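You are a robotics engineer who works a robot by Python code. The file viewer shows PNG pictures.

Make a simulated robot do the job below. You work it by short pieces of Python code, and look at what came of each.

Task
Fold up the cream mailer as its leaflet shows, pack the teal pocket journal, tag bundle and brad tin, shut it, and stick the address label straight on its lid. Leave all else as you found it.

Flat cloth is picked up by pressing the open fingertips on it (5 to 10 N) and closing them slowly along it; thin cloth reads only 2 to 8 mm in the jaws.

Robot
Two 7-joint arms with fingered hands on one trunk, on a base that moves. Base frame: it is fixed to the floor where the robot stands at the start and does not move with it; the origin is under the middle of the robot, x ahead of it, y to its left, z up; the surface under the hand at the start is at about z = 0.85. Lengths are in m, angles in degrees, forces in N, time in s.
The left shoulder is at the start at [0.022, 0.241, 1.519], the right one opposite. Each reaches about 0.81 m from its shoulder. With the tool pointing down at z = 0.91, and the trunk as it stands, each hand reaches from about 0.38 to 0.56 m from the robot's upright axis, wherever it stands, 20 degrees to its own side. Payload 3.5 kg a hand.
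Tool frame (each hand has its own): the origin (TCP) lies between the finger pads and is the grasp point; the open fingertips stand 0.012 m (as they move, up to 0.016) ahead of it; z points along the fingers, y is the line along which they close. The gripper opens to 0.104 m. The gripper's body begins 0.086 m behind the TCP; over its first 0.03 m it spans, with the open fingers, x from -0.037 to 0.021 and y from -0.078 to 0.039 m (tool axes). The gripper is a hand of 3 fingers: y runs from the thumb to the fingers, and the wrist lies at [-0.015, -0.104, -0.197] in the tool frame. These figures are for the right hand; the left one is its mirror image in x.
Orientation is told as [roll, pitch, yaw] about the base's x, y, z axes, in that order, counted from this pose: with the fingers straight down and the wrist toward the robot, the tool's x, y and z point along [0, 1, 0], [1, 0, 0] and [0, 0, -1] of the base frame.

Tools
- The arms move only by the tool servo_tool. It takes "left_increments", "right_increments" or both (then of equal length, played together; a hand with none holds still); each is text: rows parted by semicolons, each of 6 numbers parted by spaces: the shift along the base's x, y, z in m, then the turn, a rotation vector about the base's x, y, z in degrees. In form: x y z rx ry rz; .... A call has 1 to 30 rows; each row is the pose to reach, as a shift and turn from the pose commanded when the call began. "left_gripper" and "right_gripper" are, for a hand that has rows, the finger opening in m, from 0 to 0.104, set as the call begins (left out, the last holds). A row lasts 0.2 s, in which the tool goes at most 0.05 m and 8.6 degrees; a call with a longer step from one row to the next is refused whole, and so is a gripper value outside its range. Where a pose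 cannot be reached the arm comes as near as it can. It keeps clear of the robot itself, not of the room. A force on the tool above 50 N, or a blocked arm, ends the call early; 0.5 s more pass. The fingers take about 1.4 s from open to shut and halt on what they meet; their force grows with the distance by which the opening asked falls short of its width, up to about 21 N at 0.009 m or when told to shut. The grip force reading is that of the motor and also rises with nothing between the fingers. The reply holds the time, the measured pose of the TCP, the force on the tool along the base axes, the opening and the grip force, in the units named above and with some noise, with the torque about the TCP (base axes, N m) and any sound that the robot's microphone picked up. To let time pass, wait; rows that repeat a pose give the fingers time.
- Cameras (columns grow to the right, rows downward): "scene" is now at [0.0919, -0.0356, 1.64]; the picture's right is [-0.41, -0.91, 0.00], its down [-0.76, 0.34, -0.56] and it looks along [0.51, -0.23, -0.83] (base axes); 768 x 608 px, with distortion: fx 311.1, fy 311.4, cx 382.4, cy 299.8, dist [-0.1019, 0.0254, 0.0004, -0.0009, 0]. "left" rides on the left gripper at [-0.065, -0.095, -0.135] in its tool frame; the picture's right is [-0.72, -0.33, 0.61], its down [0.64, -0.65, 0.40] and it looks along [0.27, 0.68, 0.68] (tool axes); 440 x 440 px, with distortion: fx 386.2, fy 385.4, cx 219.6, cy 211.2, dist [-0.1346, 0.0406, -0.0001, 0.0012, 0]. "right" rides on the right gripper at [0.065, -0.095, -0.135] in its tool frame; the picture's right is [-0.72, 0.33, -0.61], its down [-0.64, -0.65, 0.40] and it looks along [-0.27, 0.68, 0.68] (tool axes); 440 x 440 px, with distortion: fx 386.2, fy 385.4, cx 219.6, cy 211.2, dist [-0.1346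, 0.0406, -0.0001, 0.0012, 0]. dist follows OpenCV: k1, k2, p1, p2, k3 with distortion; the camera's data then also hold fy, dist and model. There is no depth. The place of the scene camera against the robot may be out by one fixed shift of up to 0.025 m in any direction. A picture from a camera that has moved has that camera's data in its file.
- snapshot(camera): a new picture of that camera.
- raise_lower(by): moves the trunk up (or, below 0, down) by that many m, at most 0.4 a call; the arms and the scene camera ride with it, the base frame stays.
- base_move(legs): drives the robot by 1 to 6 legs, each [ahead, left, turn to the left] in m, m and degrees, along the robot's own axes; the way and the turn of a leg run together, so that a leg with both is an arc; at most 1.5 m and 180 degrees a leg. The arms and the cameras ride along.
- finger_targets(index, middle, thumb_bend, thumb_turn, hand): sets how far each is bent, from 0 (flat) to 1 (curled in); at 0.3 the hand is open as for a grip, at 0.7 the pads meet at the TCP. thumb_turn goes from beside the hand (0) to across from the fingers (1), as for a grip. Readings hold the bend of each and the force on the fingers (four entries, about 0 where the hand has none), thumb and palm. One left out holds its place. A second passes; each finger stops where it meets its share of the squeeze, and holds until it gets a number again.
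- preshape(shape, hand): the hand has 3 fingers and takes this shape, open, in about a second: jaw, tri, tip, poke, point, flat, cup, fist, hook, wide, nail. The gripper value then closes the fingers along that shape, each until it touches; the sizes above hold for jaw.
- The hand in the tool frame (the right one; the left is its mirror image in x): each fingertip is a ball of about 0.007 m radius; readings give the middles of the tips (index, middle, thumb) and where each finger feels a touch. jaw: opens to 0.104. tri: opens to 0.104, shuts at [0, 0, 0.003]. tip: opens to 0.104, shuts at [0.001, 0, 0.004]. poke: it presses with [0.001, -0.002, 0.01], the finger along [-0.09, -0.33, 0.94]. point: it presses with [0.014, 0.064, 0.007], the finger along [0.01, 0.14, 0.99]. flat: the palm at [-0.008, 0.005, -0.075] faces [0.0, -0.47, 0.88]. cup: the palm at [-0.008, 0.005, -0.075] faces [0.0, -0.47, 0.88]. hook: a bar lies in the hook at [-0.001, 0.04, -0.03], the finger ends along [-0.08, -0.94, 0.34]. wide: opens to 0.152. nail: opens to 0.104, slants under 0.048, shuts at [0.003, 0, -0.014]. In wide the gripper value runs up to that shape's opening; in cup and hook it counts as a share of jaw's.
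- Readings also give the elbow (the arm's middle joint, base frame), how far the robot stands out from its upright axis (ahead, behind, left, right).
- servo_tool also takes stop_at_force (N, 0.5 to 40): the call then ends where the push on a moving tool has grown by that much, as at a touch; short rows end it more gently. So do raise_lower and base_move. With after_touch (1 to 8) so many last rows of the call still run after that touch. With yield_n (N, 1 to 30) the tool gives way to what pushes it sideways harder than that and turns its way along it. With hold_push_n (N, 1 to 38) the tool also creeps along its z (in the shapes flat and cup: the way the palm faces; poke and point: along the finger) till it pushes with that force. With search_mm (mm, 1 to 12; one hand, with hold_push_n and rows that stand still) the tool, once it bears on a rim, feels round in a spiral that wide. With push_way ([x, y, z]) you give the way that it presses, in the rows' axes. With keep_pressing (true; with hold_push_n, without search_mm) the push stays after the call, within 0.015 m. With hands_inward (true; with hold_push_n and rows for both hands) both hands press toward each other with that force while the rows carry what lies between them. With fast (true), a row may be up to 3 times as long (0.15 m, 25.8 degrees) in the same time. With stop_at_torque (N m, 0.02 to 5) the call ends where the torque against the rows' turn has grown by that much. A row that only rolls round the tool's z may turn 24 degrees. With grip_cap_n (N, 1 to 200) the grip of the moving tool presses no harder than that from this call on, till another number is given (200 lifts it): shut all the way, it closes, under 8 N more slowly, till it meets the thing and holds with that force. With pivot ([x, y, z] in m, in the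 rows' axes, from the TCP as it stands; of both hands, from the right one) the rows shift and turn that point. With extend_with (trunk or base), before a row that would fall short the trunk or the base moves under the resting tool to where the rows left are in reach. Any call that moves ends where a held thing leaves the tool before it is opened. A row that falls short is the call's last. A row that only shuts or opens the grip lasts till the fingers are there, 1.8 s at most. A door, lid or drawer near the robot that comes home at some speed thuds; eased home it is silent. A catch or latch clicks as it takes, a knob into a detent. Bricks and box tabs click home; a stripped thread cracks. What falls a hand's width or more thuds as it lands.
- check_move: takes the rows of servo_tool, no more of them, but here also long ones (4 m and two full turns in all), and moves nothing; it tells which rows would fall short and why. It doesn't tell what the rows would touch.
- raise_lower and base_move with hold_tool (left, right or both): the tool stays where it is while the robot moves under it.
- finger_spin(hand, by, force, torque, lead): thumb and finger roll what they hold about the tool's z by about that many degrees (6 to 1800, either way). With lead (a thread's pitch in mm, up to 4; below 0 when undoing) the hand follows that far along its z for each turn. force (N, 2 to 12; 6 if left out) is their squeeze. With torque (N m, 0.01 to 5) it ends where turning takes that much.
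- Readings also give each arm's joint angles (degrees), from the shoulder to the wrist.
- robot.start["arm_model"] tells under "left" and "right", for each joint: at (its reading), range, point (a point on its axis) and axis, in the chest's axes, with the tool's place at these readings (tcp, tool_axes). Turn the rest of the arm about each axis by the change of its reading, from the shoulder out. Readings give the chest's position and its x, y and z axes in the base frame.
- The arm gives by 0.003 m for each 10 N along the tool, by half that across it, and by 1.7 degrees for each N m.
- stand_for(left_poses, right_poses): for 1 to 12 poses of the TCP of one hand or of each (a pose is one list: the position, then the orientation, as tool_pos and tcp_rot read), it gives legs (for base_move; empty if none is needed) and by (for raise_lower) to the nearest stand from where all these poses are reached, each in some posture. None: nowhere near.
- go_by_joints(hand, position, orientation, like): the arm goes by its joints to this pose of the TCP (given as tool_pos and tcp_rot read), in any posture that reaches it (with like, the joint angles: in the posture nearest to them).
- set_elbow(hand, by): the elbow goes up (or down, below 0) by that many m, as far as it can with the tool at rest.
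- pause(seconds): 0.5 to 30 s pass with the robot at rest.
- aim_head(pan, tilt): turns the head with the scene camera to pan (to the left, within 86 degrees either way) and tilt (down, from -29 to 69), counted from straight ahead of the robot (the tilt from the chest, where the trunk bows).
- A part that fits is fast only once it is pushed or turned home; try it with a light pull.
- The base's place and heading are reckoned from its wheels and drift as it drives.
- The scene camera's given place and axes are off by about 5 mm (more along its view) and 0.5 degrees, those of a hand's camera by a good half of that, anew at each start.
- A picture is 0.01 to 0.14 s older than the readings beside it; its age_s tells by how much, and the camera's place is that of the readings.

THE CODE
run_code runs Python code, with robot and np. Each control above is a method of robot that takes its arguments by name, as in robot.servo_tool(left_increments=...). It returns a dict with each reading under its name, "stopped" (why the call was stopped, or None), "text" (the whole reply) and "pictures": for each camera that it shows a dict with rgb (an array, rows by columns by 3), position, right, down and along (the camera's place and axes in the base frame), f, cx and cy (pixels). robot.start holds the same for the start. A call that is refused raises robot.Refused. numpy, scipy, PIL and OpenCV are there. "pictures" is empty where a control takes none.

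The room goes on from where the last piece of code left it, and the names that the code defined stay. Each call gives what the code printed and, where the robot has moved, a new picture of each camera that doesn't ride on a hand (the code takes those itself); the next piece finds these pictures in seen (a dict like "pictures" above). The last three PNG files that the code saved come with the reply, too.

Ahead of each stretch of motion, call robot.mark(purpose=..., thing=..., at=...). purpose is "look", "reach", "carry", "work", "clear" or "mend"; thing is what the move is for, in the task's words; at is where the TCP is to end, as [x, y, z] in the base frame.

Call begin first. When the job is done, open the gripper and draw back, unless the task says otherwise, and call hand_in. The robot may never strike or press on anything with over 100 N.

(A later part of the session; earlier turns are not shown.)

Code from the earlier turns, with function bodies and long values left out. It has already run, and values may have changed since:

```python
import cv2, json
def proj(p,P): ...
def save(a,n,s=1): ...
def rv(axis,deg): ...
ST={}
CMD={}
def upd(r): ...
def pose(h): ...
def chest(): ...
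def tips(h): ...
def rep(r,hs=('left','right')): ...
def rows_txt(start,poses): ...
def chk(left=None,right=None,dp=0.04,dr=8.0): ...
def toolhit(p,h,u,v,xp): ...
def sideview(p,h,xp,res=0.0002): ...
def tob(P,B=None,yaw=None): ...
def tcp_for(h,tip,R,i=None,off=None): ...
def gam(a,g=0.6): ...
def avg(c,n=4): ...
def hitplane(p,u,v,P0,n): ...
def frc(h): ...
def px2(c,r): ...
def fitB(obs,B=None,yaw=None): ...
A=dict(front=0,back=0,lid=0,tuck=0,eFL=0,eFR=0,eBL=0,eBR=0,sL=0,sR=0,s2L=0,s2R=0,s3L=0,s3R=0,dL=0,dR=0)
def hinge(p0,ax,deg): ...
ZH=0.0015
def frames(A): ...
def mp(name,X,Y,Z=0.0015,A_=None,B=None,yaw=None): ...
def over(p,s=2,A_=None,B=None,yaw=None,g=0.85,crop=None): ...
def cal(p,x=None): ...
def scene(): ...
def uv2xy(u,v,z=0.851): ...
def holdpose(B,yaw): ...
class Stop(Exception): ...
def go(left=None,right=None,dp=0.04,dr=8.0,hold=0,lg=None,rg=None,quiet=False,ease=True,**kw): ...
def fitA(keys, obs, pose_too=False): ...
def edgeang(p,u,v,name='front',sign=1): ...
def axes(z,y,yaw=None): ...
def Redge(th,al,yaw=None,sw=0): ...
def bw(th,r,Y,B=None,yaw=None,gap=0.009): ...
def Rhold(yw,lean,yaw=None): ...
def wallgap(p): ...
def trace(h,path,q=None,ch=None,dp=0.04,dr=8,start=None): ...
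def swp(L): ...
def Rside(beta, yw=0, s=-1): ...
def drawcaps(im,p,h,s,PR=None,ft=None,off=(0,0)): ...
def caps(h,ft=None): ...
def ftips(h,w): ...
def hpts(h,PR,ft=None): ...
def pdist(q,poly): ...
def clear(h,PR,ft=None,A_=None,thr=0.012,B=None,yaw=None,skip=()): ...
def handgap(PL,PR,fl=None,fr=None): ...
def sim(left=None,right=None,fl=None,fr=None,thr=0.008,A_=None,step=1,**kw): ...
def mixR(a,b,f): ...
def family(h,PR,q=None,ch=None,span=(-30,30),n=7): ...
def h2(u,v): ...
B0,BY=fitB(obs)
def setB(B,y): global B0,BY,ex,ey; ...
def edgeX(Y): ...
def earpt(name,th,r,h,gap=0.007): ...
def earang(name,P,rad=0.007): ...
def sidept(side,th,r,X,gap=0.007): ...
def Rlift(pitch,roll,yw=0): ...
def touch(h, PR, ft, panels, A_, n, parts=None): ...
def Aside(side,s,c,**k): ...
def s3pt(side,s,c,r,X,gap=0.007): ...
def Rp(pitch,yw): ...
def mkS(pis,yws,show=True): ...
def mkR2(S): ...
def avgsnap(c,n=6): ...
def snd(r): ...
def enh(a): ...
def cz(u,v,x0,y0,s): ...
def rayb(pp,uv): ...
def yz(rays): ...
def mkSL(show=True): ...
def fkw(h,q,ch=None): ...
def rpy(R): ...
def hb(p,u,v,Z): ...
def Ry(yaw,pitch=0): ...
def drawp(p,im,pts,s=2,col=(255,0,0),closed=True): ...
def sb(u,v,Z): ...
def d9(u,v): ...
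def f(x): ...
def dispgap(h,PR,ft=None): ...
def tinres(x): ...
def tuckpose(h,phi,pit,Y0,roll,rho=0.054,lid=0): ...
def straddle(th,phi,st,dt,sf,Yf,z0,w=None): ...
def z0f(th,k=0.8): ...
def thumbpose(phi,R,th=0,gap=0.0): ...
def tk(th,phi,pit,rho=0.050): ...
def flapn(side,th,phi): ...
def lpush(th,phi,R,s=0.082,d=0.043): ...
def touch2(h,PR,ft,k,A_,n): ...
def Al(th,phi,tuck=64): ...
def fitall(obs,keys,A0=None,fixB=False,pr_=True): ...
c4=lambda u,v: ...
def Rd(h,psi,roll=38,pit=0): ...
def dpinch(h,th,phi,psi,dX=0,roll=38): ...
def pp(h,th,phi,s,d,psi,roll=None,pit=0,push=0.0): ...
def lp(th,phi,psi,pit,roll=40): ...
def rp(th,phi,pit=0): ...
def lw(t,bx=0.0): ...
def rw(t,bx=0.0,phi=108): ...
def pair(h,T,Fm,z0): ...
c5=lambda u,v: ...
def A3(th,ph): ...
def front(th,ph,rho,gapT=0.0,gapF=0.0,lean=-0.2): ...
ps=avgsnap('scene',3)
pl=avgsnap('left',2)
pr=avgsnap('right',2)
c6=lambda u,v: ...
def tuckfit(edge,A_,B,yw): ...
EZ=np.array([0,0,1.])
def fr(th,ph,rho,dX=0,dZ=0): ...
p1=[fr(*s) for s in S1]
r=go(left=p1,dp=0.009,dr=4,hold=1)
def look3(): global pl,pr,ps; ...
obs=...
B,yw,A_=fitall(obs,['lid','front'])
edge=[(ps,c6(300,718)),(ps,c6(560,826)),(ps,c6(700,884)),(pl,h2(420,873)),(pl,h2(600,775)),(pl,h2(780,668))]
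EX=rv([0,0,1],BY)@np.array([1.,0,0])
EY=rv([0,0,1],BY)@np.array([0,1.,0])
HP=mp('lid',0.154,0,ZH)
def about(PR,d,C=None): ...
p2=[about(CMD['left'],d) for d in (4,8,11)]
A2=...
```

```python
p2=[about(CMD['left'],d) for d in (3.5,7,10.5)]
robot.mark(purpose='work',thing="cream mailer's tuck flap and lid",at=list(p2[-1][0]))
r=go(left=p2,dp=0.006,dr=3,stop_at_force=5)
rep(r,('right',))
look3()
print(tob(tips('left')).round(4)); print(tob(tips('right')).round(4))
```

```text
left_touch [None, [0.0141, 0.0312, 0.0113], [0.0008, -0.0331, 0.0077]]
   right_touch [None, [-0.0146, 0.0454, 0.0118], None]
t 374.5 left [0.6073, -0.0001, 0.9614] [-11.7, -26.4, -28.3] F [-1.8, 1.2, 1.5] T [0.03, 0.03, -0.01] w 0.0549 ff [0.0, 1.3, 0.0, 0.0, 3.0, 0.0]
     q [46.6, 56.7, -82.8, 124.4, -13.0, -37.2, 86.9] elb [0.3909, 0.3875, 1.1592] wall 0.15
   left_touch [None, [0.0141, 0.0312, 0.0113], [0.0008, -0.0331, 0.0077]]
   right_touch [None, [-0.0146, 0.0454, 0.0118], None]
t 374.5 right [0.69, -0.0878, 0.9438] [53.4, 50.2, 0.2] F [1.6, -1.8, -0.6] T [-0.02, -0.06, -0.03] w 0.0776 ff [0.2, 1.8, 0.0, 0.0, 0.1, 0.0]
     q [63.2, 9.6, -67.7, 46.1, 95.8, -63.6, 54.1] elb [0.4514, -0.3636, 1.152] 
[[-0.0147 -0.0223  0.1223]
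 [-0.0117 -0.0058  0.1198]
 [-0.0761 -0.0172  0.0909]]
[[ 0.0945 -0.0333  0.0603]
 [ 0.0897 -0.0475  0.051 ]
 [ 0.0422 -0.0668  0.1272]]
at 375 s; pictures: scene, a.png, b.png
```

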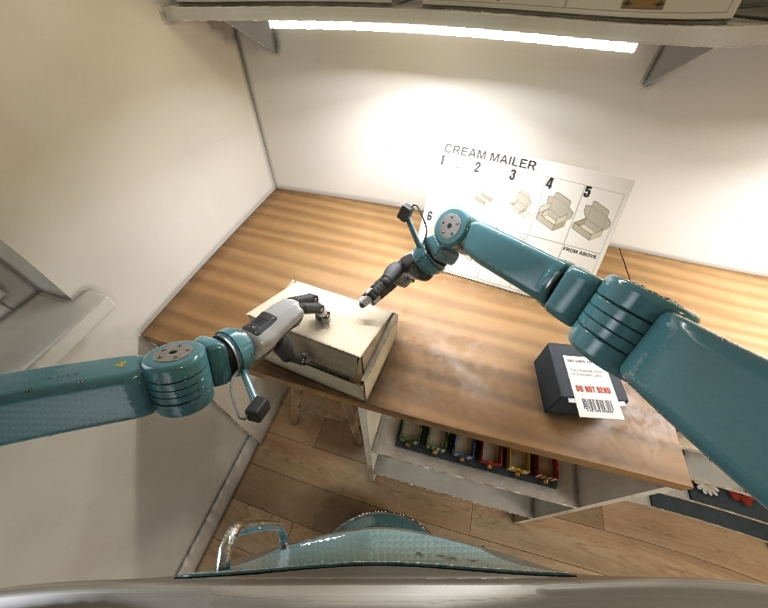

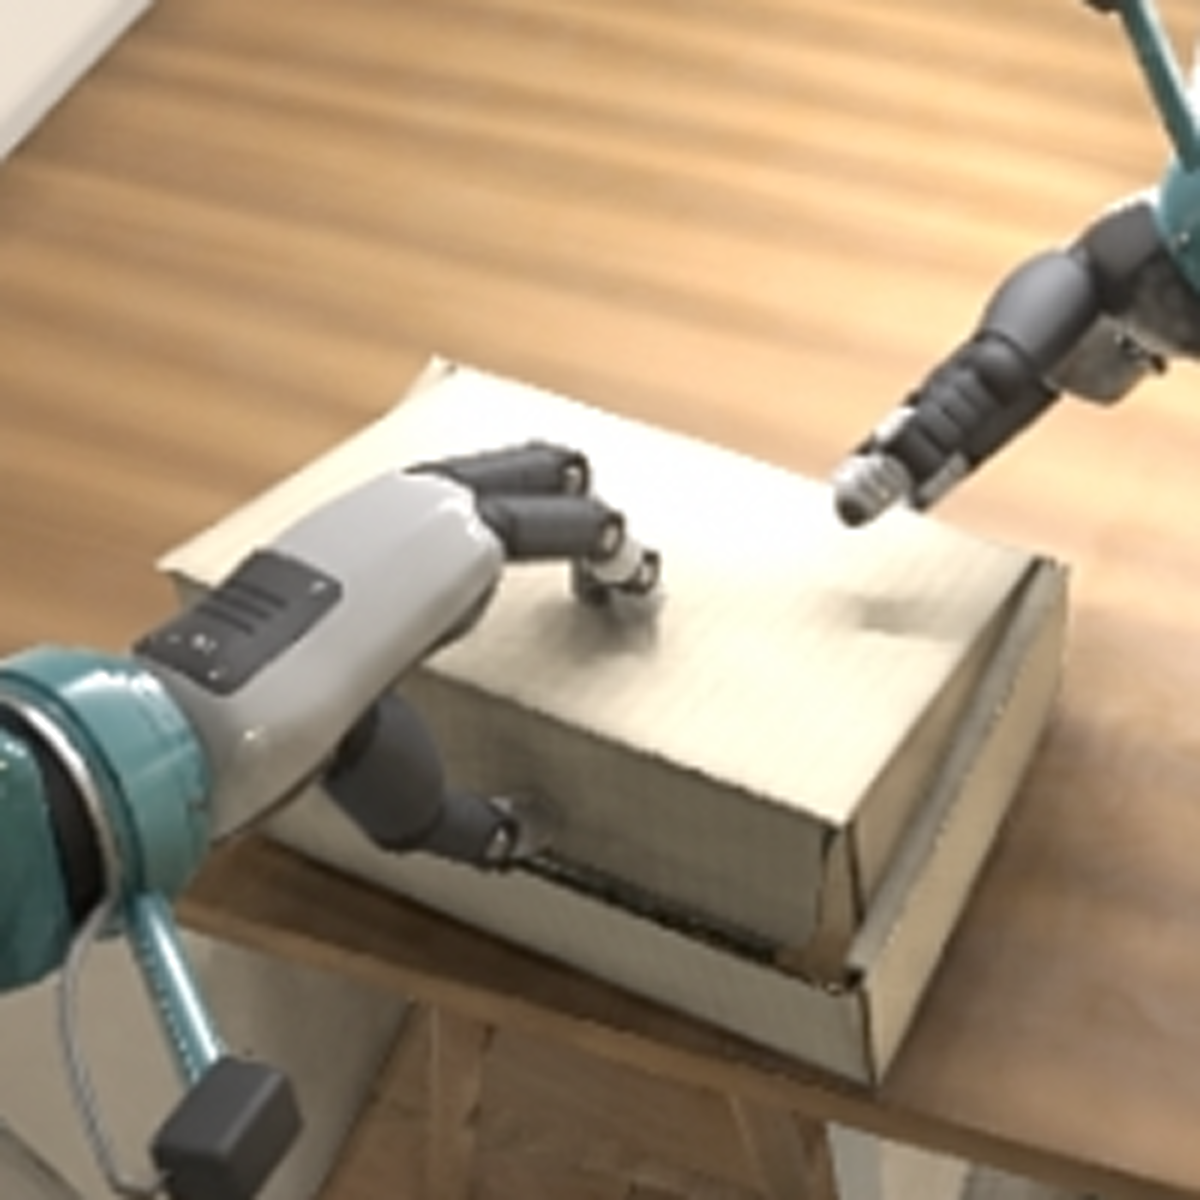

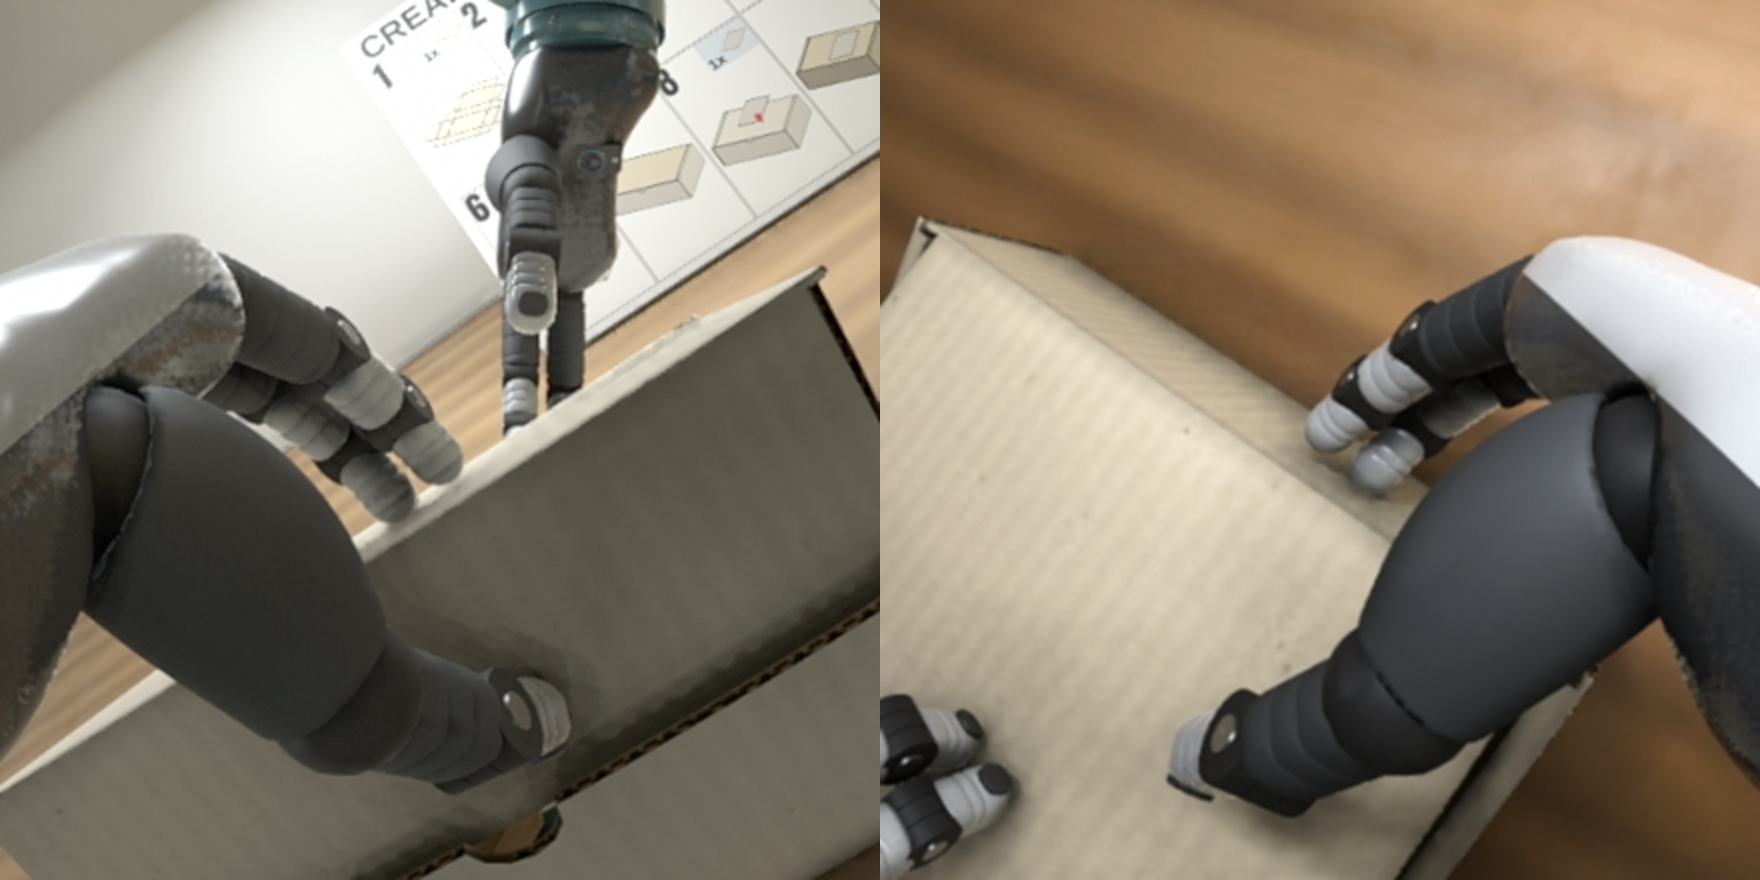

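```python
A['lid']=68; A['tuck']=104
ftL=np.array(ST['left_fingertips']); P0,R0=CMD['left']; f1=P0+R0@ftL[1]
def pressL(d,dl,dz=0):
    Rh=rv(EY,-d); roll=np.radians(dl+d)*0.007   # tip rolls toward the hinge as the hand pitches forward
    nx=Rh@(rv(EY,22)@EX)
    f=HP+Rh@(f1-HP)+nx*roll*0.7+EZ*dz; R=rv(EY,dl)@R0
    return (f-R@ftL[1],R)
S3=[(2,9),(5,19),(12,29),(18,34),(22,36)]
p3=[pressL(*s) for s in S3]
for s,p in zip(S3,p3):
    th=68+s[0]; cx=0.0805-0.155*np.sin(np.radians(th)); cz_=0.075+0.155*np.cos(np.radians(th))
    ph=180-th-np.degrees(np.arctan2(cx+0.0775,max(cz_-0.0755,0.03)))
    A2={**A,'lid':th,'tuck':ph}
    print(s,round(ph),tob(p[0]).round(4),np.round(rpy(p[1]),1),tob(p[0]+p[1]@ftL[1]).round(4),clear('left',p,None,A2,0.02),handgap(p,CMD['right'],None,None))
trace('left',p3)
```

```text
(2, 9) 97 [-0.0464 -0.0172  0.1108] [-11.8 -17.8 -28.4] [-0.013  -0.0075  0.1153] {'front': ('t2', 12), 'lid': ('f1', -3), 'tuck': ('t2', -1)} ('f0', 't2', 56)
(5, 19) 95 [-0.0476 -0.0172  0.1114] [-11.8  -7.8 -28.3] [-0.0139 -0.0075  0.11  ] {'front': ('t2', 19), 'lid': ('f1', -3), 'tuck': ('t2', 3)} ('f0', 't2', 55)
(12, 29) 90 [-0.0489 -0.0172  0.1052] [-11.8   2.2 -28.3] [-0.0161 -0.0075  0.098 ] {'front': ('t2', 20), 'lid': ('f1', -3), 'tuck': ('t2', 5)} ('p0', 't2', 49)
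(18, 34) 88 [-0.0491 -0.0172  0.0977] [-11.8   7.2 -28.3] [-0.017  -0.0075  0.0877] {'front': ('t2', 16), 'lid': ('f1', -3), 'tuck': ('t2', 9)} ('p0', 't2', 46)
(22, 36) 84 [-0.0489 -0.0172  0.092 ] [-11.9   9.2 -28.3] [-0.0171 -0.0075  0.0809] {'front': ('t2', 11), 'lid': ('f1', -3), 'tuck': ('t2', 14)} ('p0', 't2', 45)
0 [ 57.  55. -88. 125.   6. -42.  79.] err 0.000 0 elb [0.41 0.38 1.18] wr [0.49 0.12 1.11] wall 0.148 0.319
1 [ 66.  53. -92. 123.  26. -46.  71.] err 0.000 0 elb [0.43 0.37 1.2 ] wr [0.52 0.11 1.14] wall 0.150 0.330
2 [ 72.  49. -94. 118.  43. -50.  64.] err 0.000 0 elb [0.46 0.35 1.21] wr [0.54 0.1  1.15] wall 0.157 0.339
3 [ 74.  46. -95. 114.  50. -52.  60.] err 0.000 0 elb [0.47 0.34 1.22] wr [0.56 0.09 1.15] wall 0.164 0.341
4 [ 74.  45. -95. 112.  53. -52.  59.] err 0.000 0 elb [0.47 0.34 1.21] wr [0.56 0.08 1.15] wall 0.167 0.340
at 375 s; pictures: none, as the robot has not moved
```

```python
robot.mark(purpose='work',thing="cream mailer's lid",at=list(p3[-1][0]))
r=go(left=p3,dp=0.005,dr=4,stop_at_force=13)
rep(r,('right',))
look3()
print(tob(tips('left')).round(4)); print(tob(tips('right')).round(4))
```

```text
left_touch [None, [0.0153, 0.0339, 0.0118], None]
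t 377.5 left [0.6036, 0.0014, 0.9428] [-11.6, 9.0, -28.3] F [-0.3, -1.5, 2.5] T [-0.02, -0.09, -0.04] w 0.0544 ff [0.0, 2.2, 0.0, 0.0, 0.0, 0.0]
     q [75.2, 45.4, -96.4, 112.5, 52.7, -51.7, 59.3] elb [0.4693, 0.3379, 1.2205] wall 0.17
   left_touch [None, [0.0153, 0.0339, 0.0118], None]
t 377.5 right [0.6903, -0.0868, 0.9428] [53.7, 50.3, 0.4] F [1.0, 0.0, 0.0] T [-0.01, 0.0, 0.01] w 0.0776 ff [0.0, 0.3, 0.0, 0.0, 0.0, 0.0]
     q [63.2, 9.6, -67.7, 46.2, 95.8, -63.7, 54.2] elb [0.4514, -0.3636, 1.152] 
[[-0.0153 -0.0225  0.0839]
 [-0.0152 -0.0055  0.0798]
 [-0.0825 -0.0163  0.0949]]
[[ 0.0942 -0.0323  0.0593]
 [ 0.0896 -0.0458  0.0512]
 [ 0.0421 -0.0659  0.1262]]
at 378 s; pictures: scene, a.png, b.png
```

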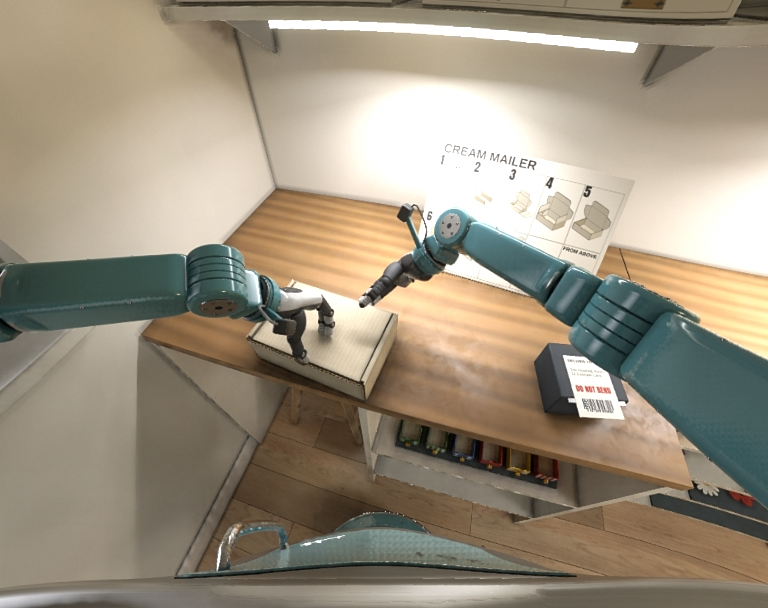

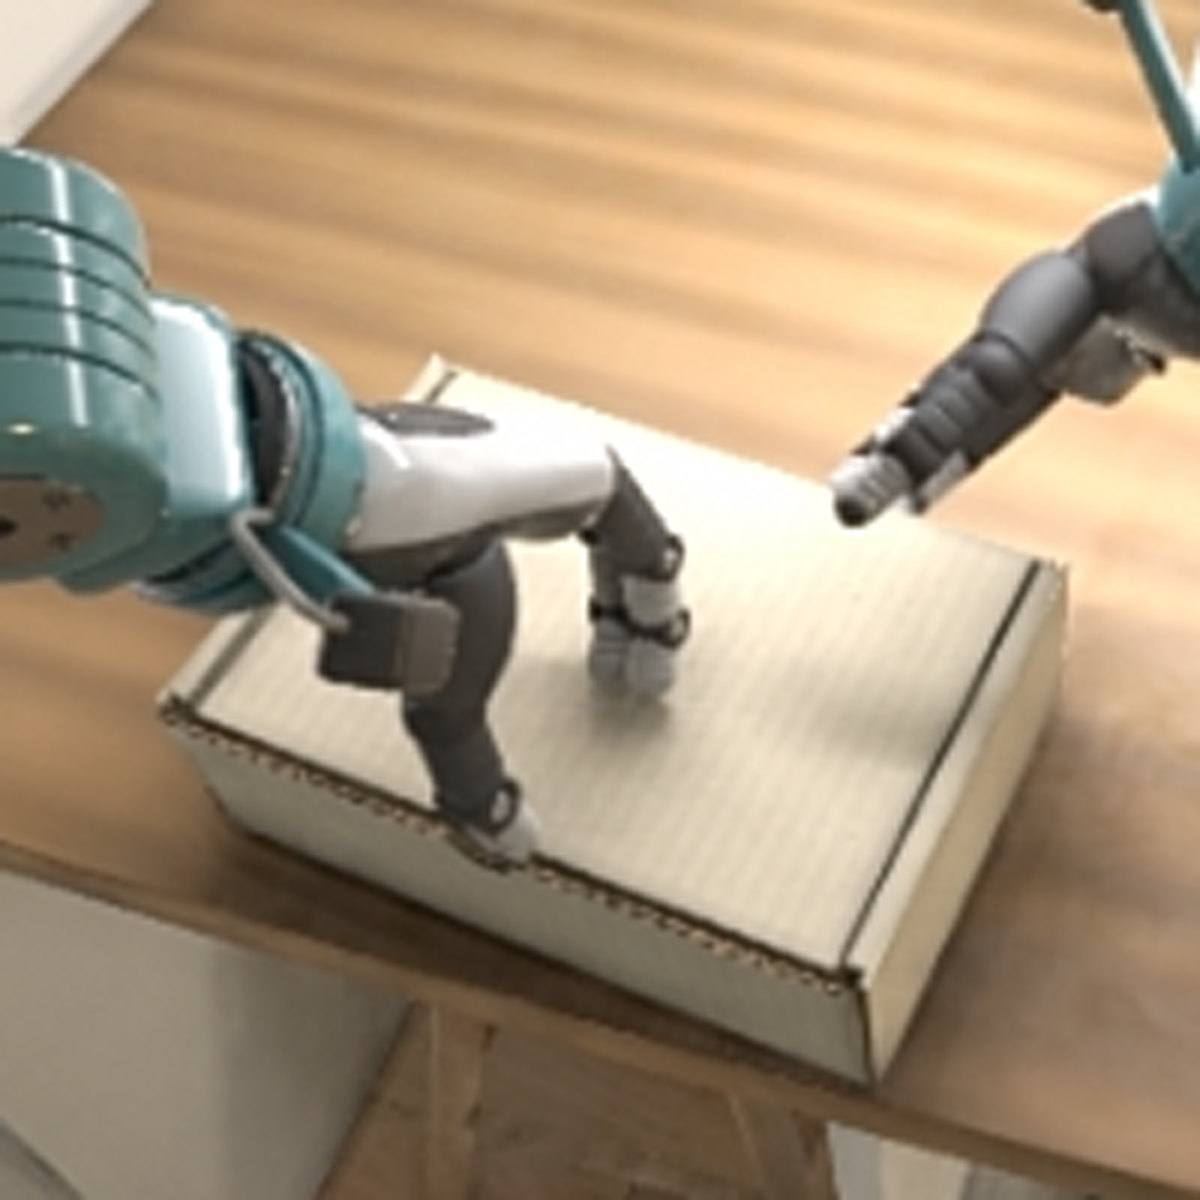

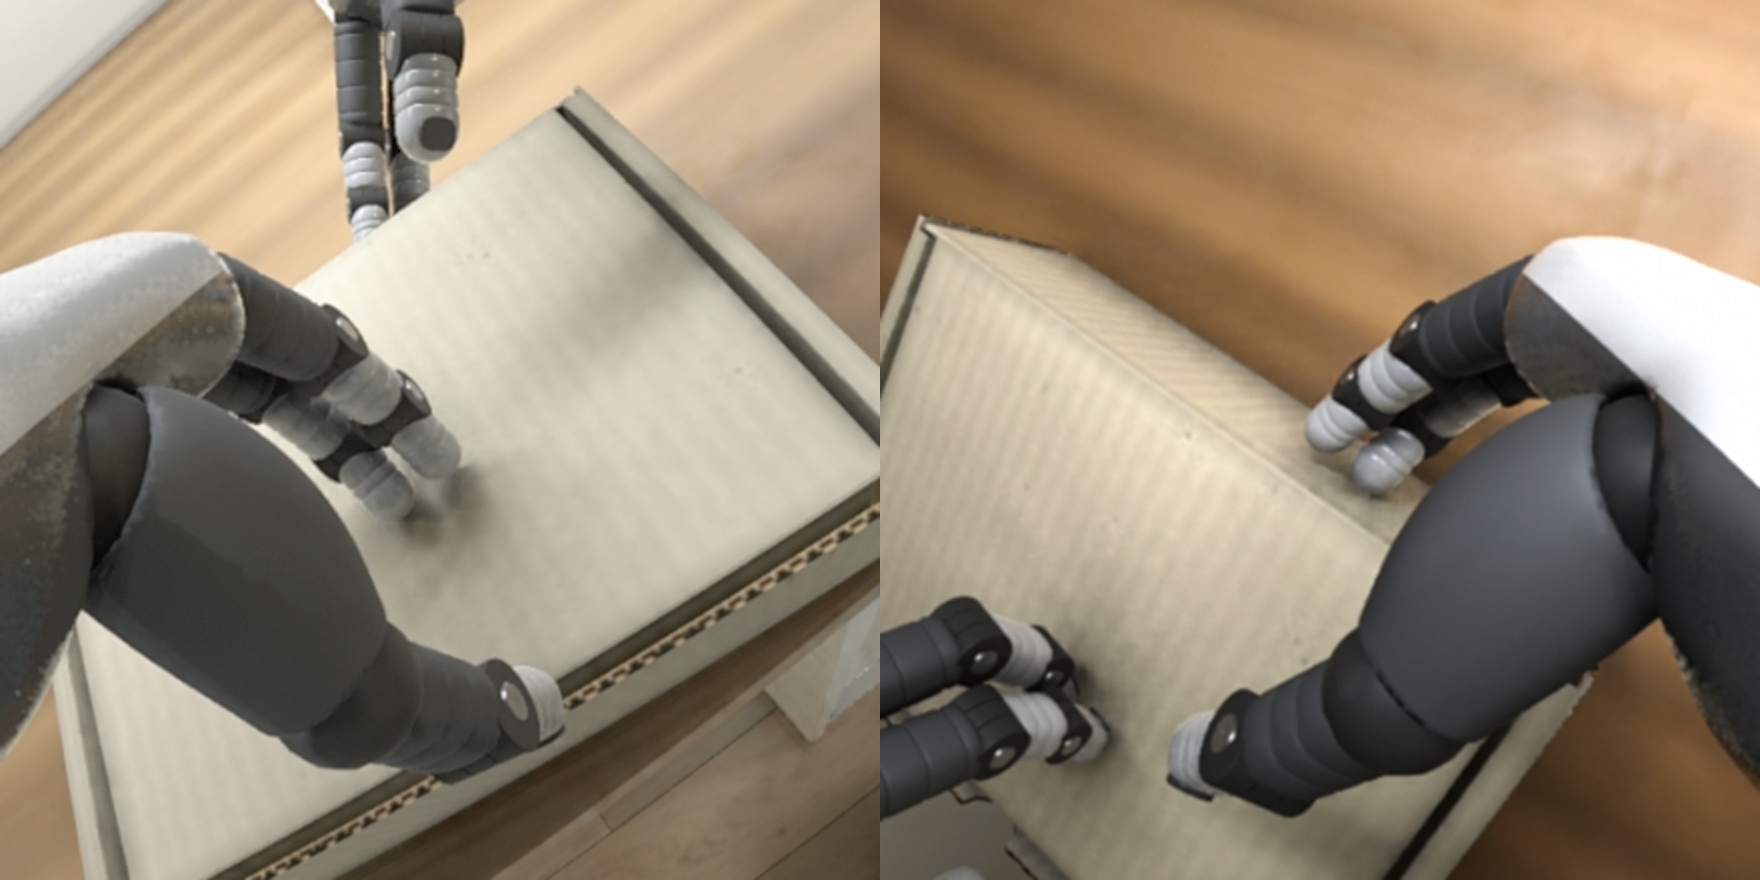

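```python
P,R=CMD['left']
robot.mark(purpose='work',thing="cream mailer's lid",at=list(P+np.array([0,0,-0.008])))
r=go(left=[(P+np.array([0,0,-0.009]),R)],dp=0.002,stop_at_force=7,ease=False)
print(r['text'][:600])
print(tob(tips('left')).round(4))
look3()
```

```text
STOPPED: stopped in row 5 (left hand): the force on the tool changed by as much as was asked; the commanded pose now lies on the row's line, as far along as the tool got
   left_touch [None, [0.0158, 0.0322, 0.0112], None]
   right_touch [None, [-0.0152, 0.0454, 0.0114], None]
t 379.4 left [0.6038, 0.0014, 0.9428] [-11.7, 8.7, -28.4] F [-1.3, 0.4, 5.7] T [0.0, -0.17, 0.03] w 0.0544 ff [0.0, 5.6, 0.1, 0.0, 0.0, 0.0]
     q [74.7, 45.5, -96.1, 112.3, 52.0, -51.3, 59.2] elb [0.4694, 0.3407, 1.2151] wall 0.17
t: 379.4
left_tool_pos: [0.6038, 0.0014, 0.9428]
left_tcp_rot: [-11.7, 8.7, -28.4]
left_wrist_force: [-1.3, 0.4, 5.7]
left_ft_torque: [0.0, -0.17, 0.03]
left_width: 0.0544
left_grasp_force: 0.0
left_shape: wide
left_bend: [0.49, 0.5, 0.49, 1.0]
left_finger forces: [0.0, 5.6, 0.1, 0.0, 0.0, 0.0]
left_fingertips: [[-0.0058, 0.0335, 0.0039], [0.0116, 0.0342, 0.0045], [0.0, -0.0346, 0.0024]]
left_touch: [-, [0.0158, 0.0322, 0.0112], -]
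left_joint angles: [74.7, 45.5, -96.1, 112.3, 52.0, -51.3, 59.2]
left_elbow: [0.4694, 0.3407, 1.2151]
right_tool_pos: [0.6903, -0.0871, 0.943]
right_tcp_rot: [53.6,
[[-0.0151 -0.0224  0.0841]
 [-0.015  -0.0055  0.0799]
 [-0.0823 -0.0162  0.0947]]
at 379 s; pictures: scene, a.png, b.png
```

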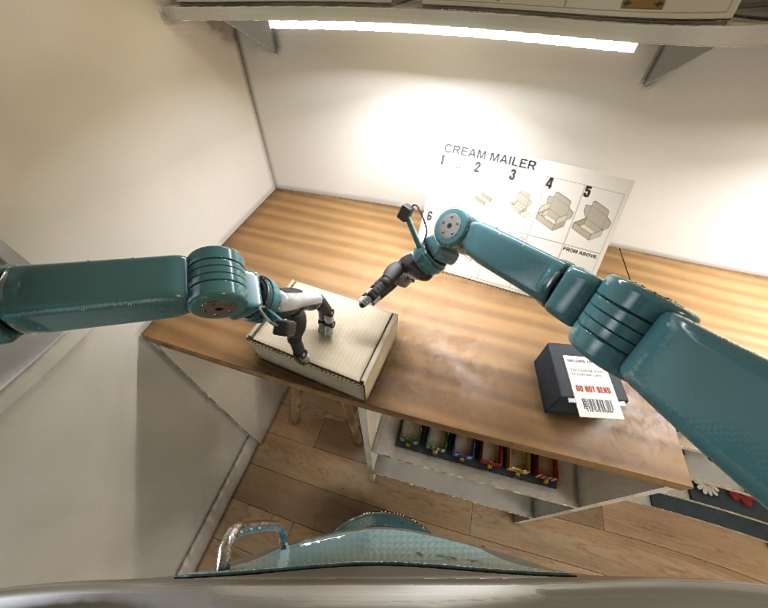

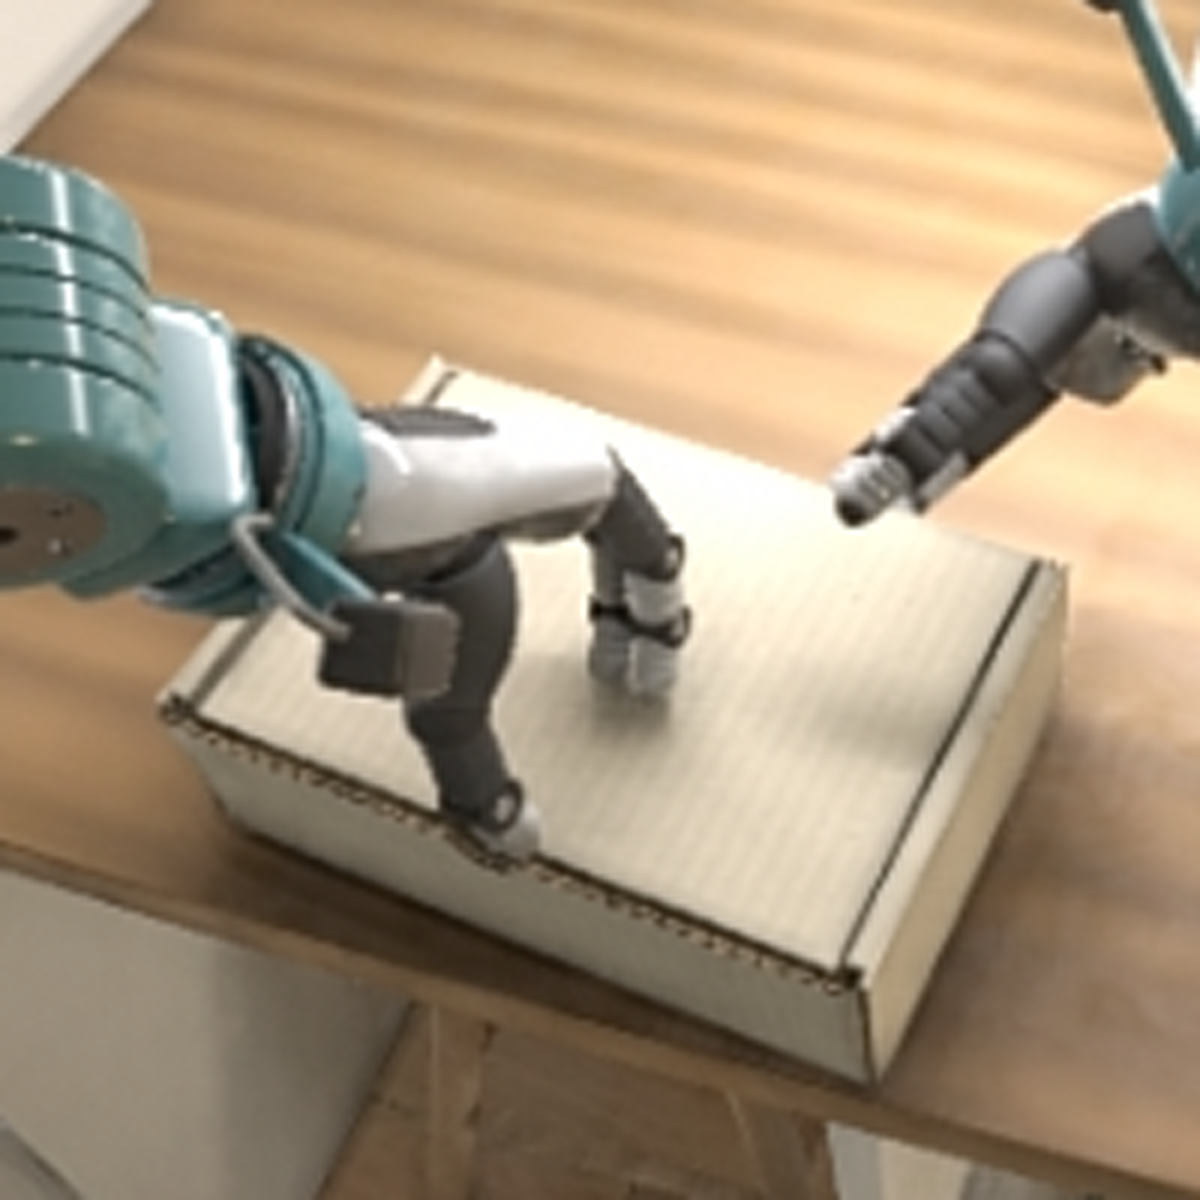

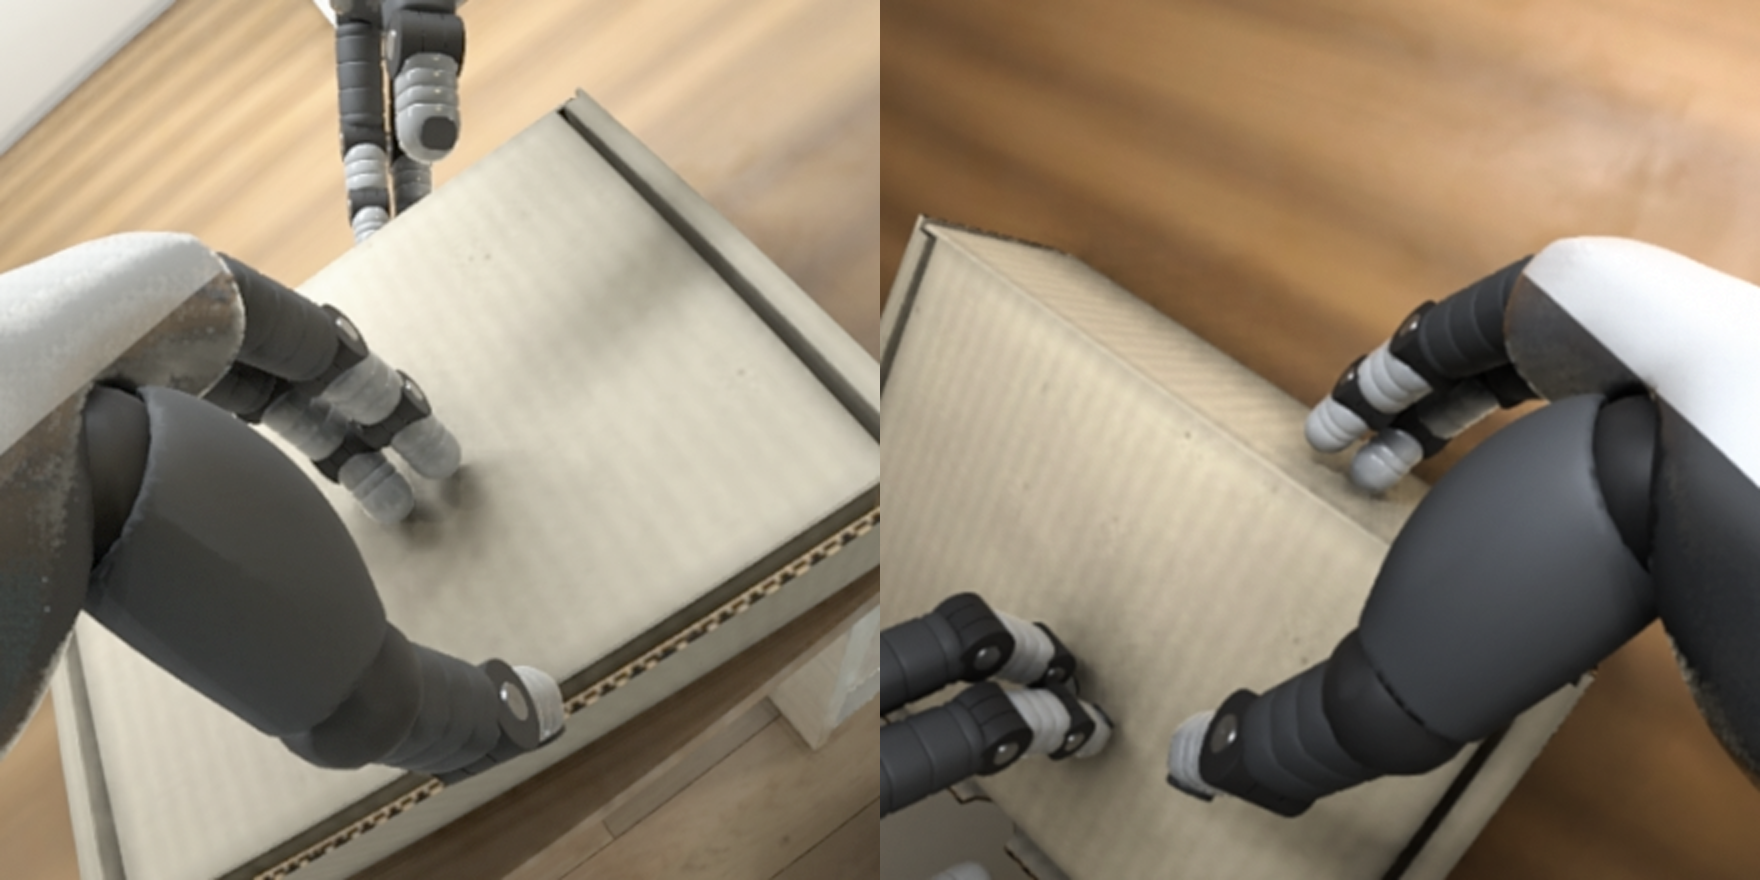

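```python
P,R=pose('left')
robot.mark(purpose='clear',thing="cream mailer's lid",at=list(P+np.array([0,0,0.035])))
r=go(left=[(P+np.array([0,0,0.008]),R),(P+np.array([0,0,0.035]),R)],dp=0.008)
print(tob(tips('left')).round(4))
look3()
```

```text
t 380.9 left [0.604, 0.0026, 0.9756] [-11.4, 9.2, -28.3] F [0.2, 0.0, 0.8] T [0.0, 0.01, 0.0] w 0.0555 ff [0.0, 0.1, 0.0, 0.0, 0.0, 0.1]
     q [78.2, 46.5, -94.1, 115.4, 56.7, -55.5, 58.5] elb [0.4687, 0.3411, 1.2312] wall 0.16
[[-0.0155 -0.0212  0.1166]
 [-0.0141 -0.0048  0.1135]
 [-0.0841 -0.0149  0.1278]]
at 381 s; pictures: scene, a.png, b.png
```

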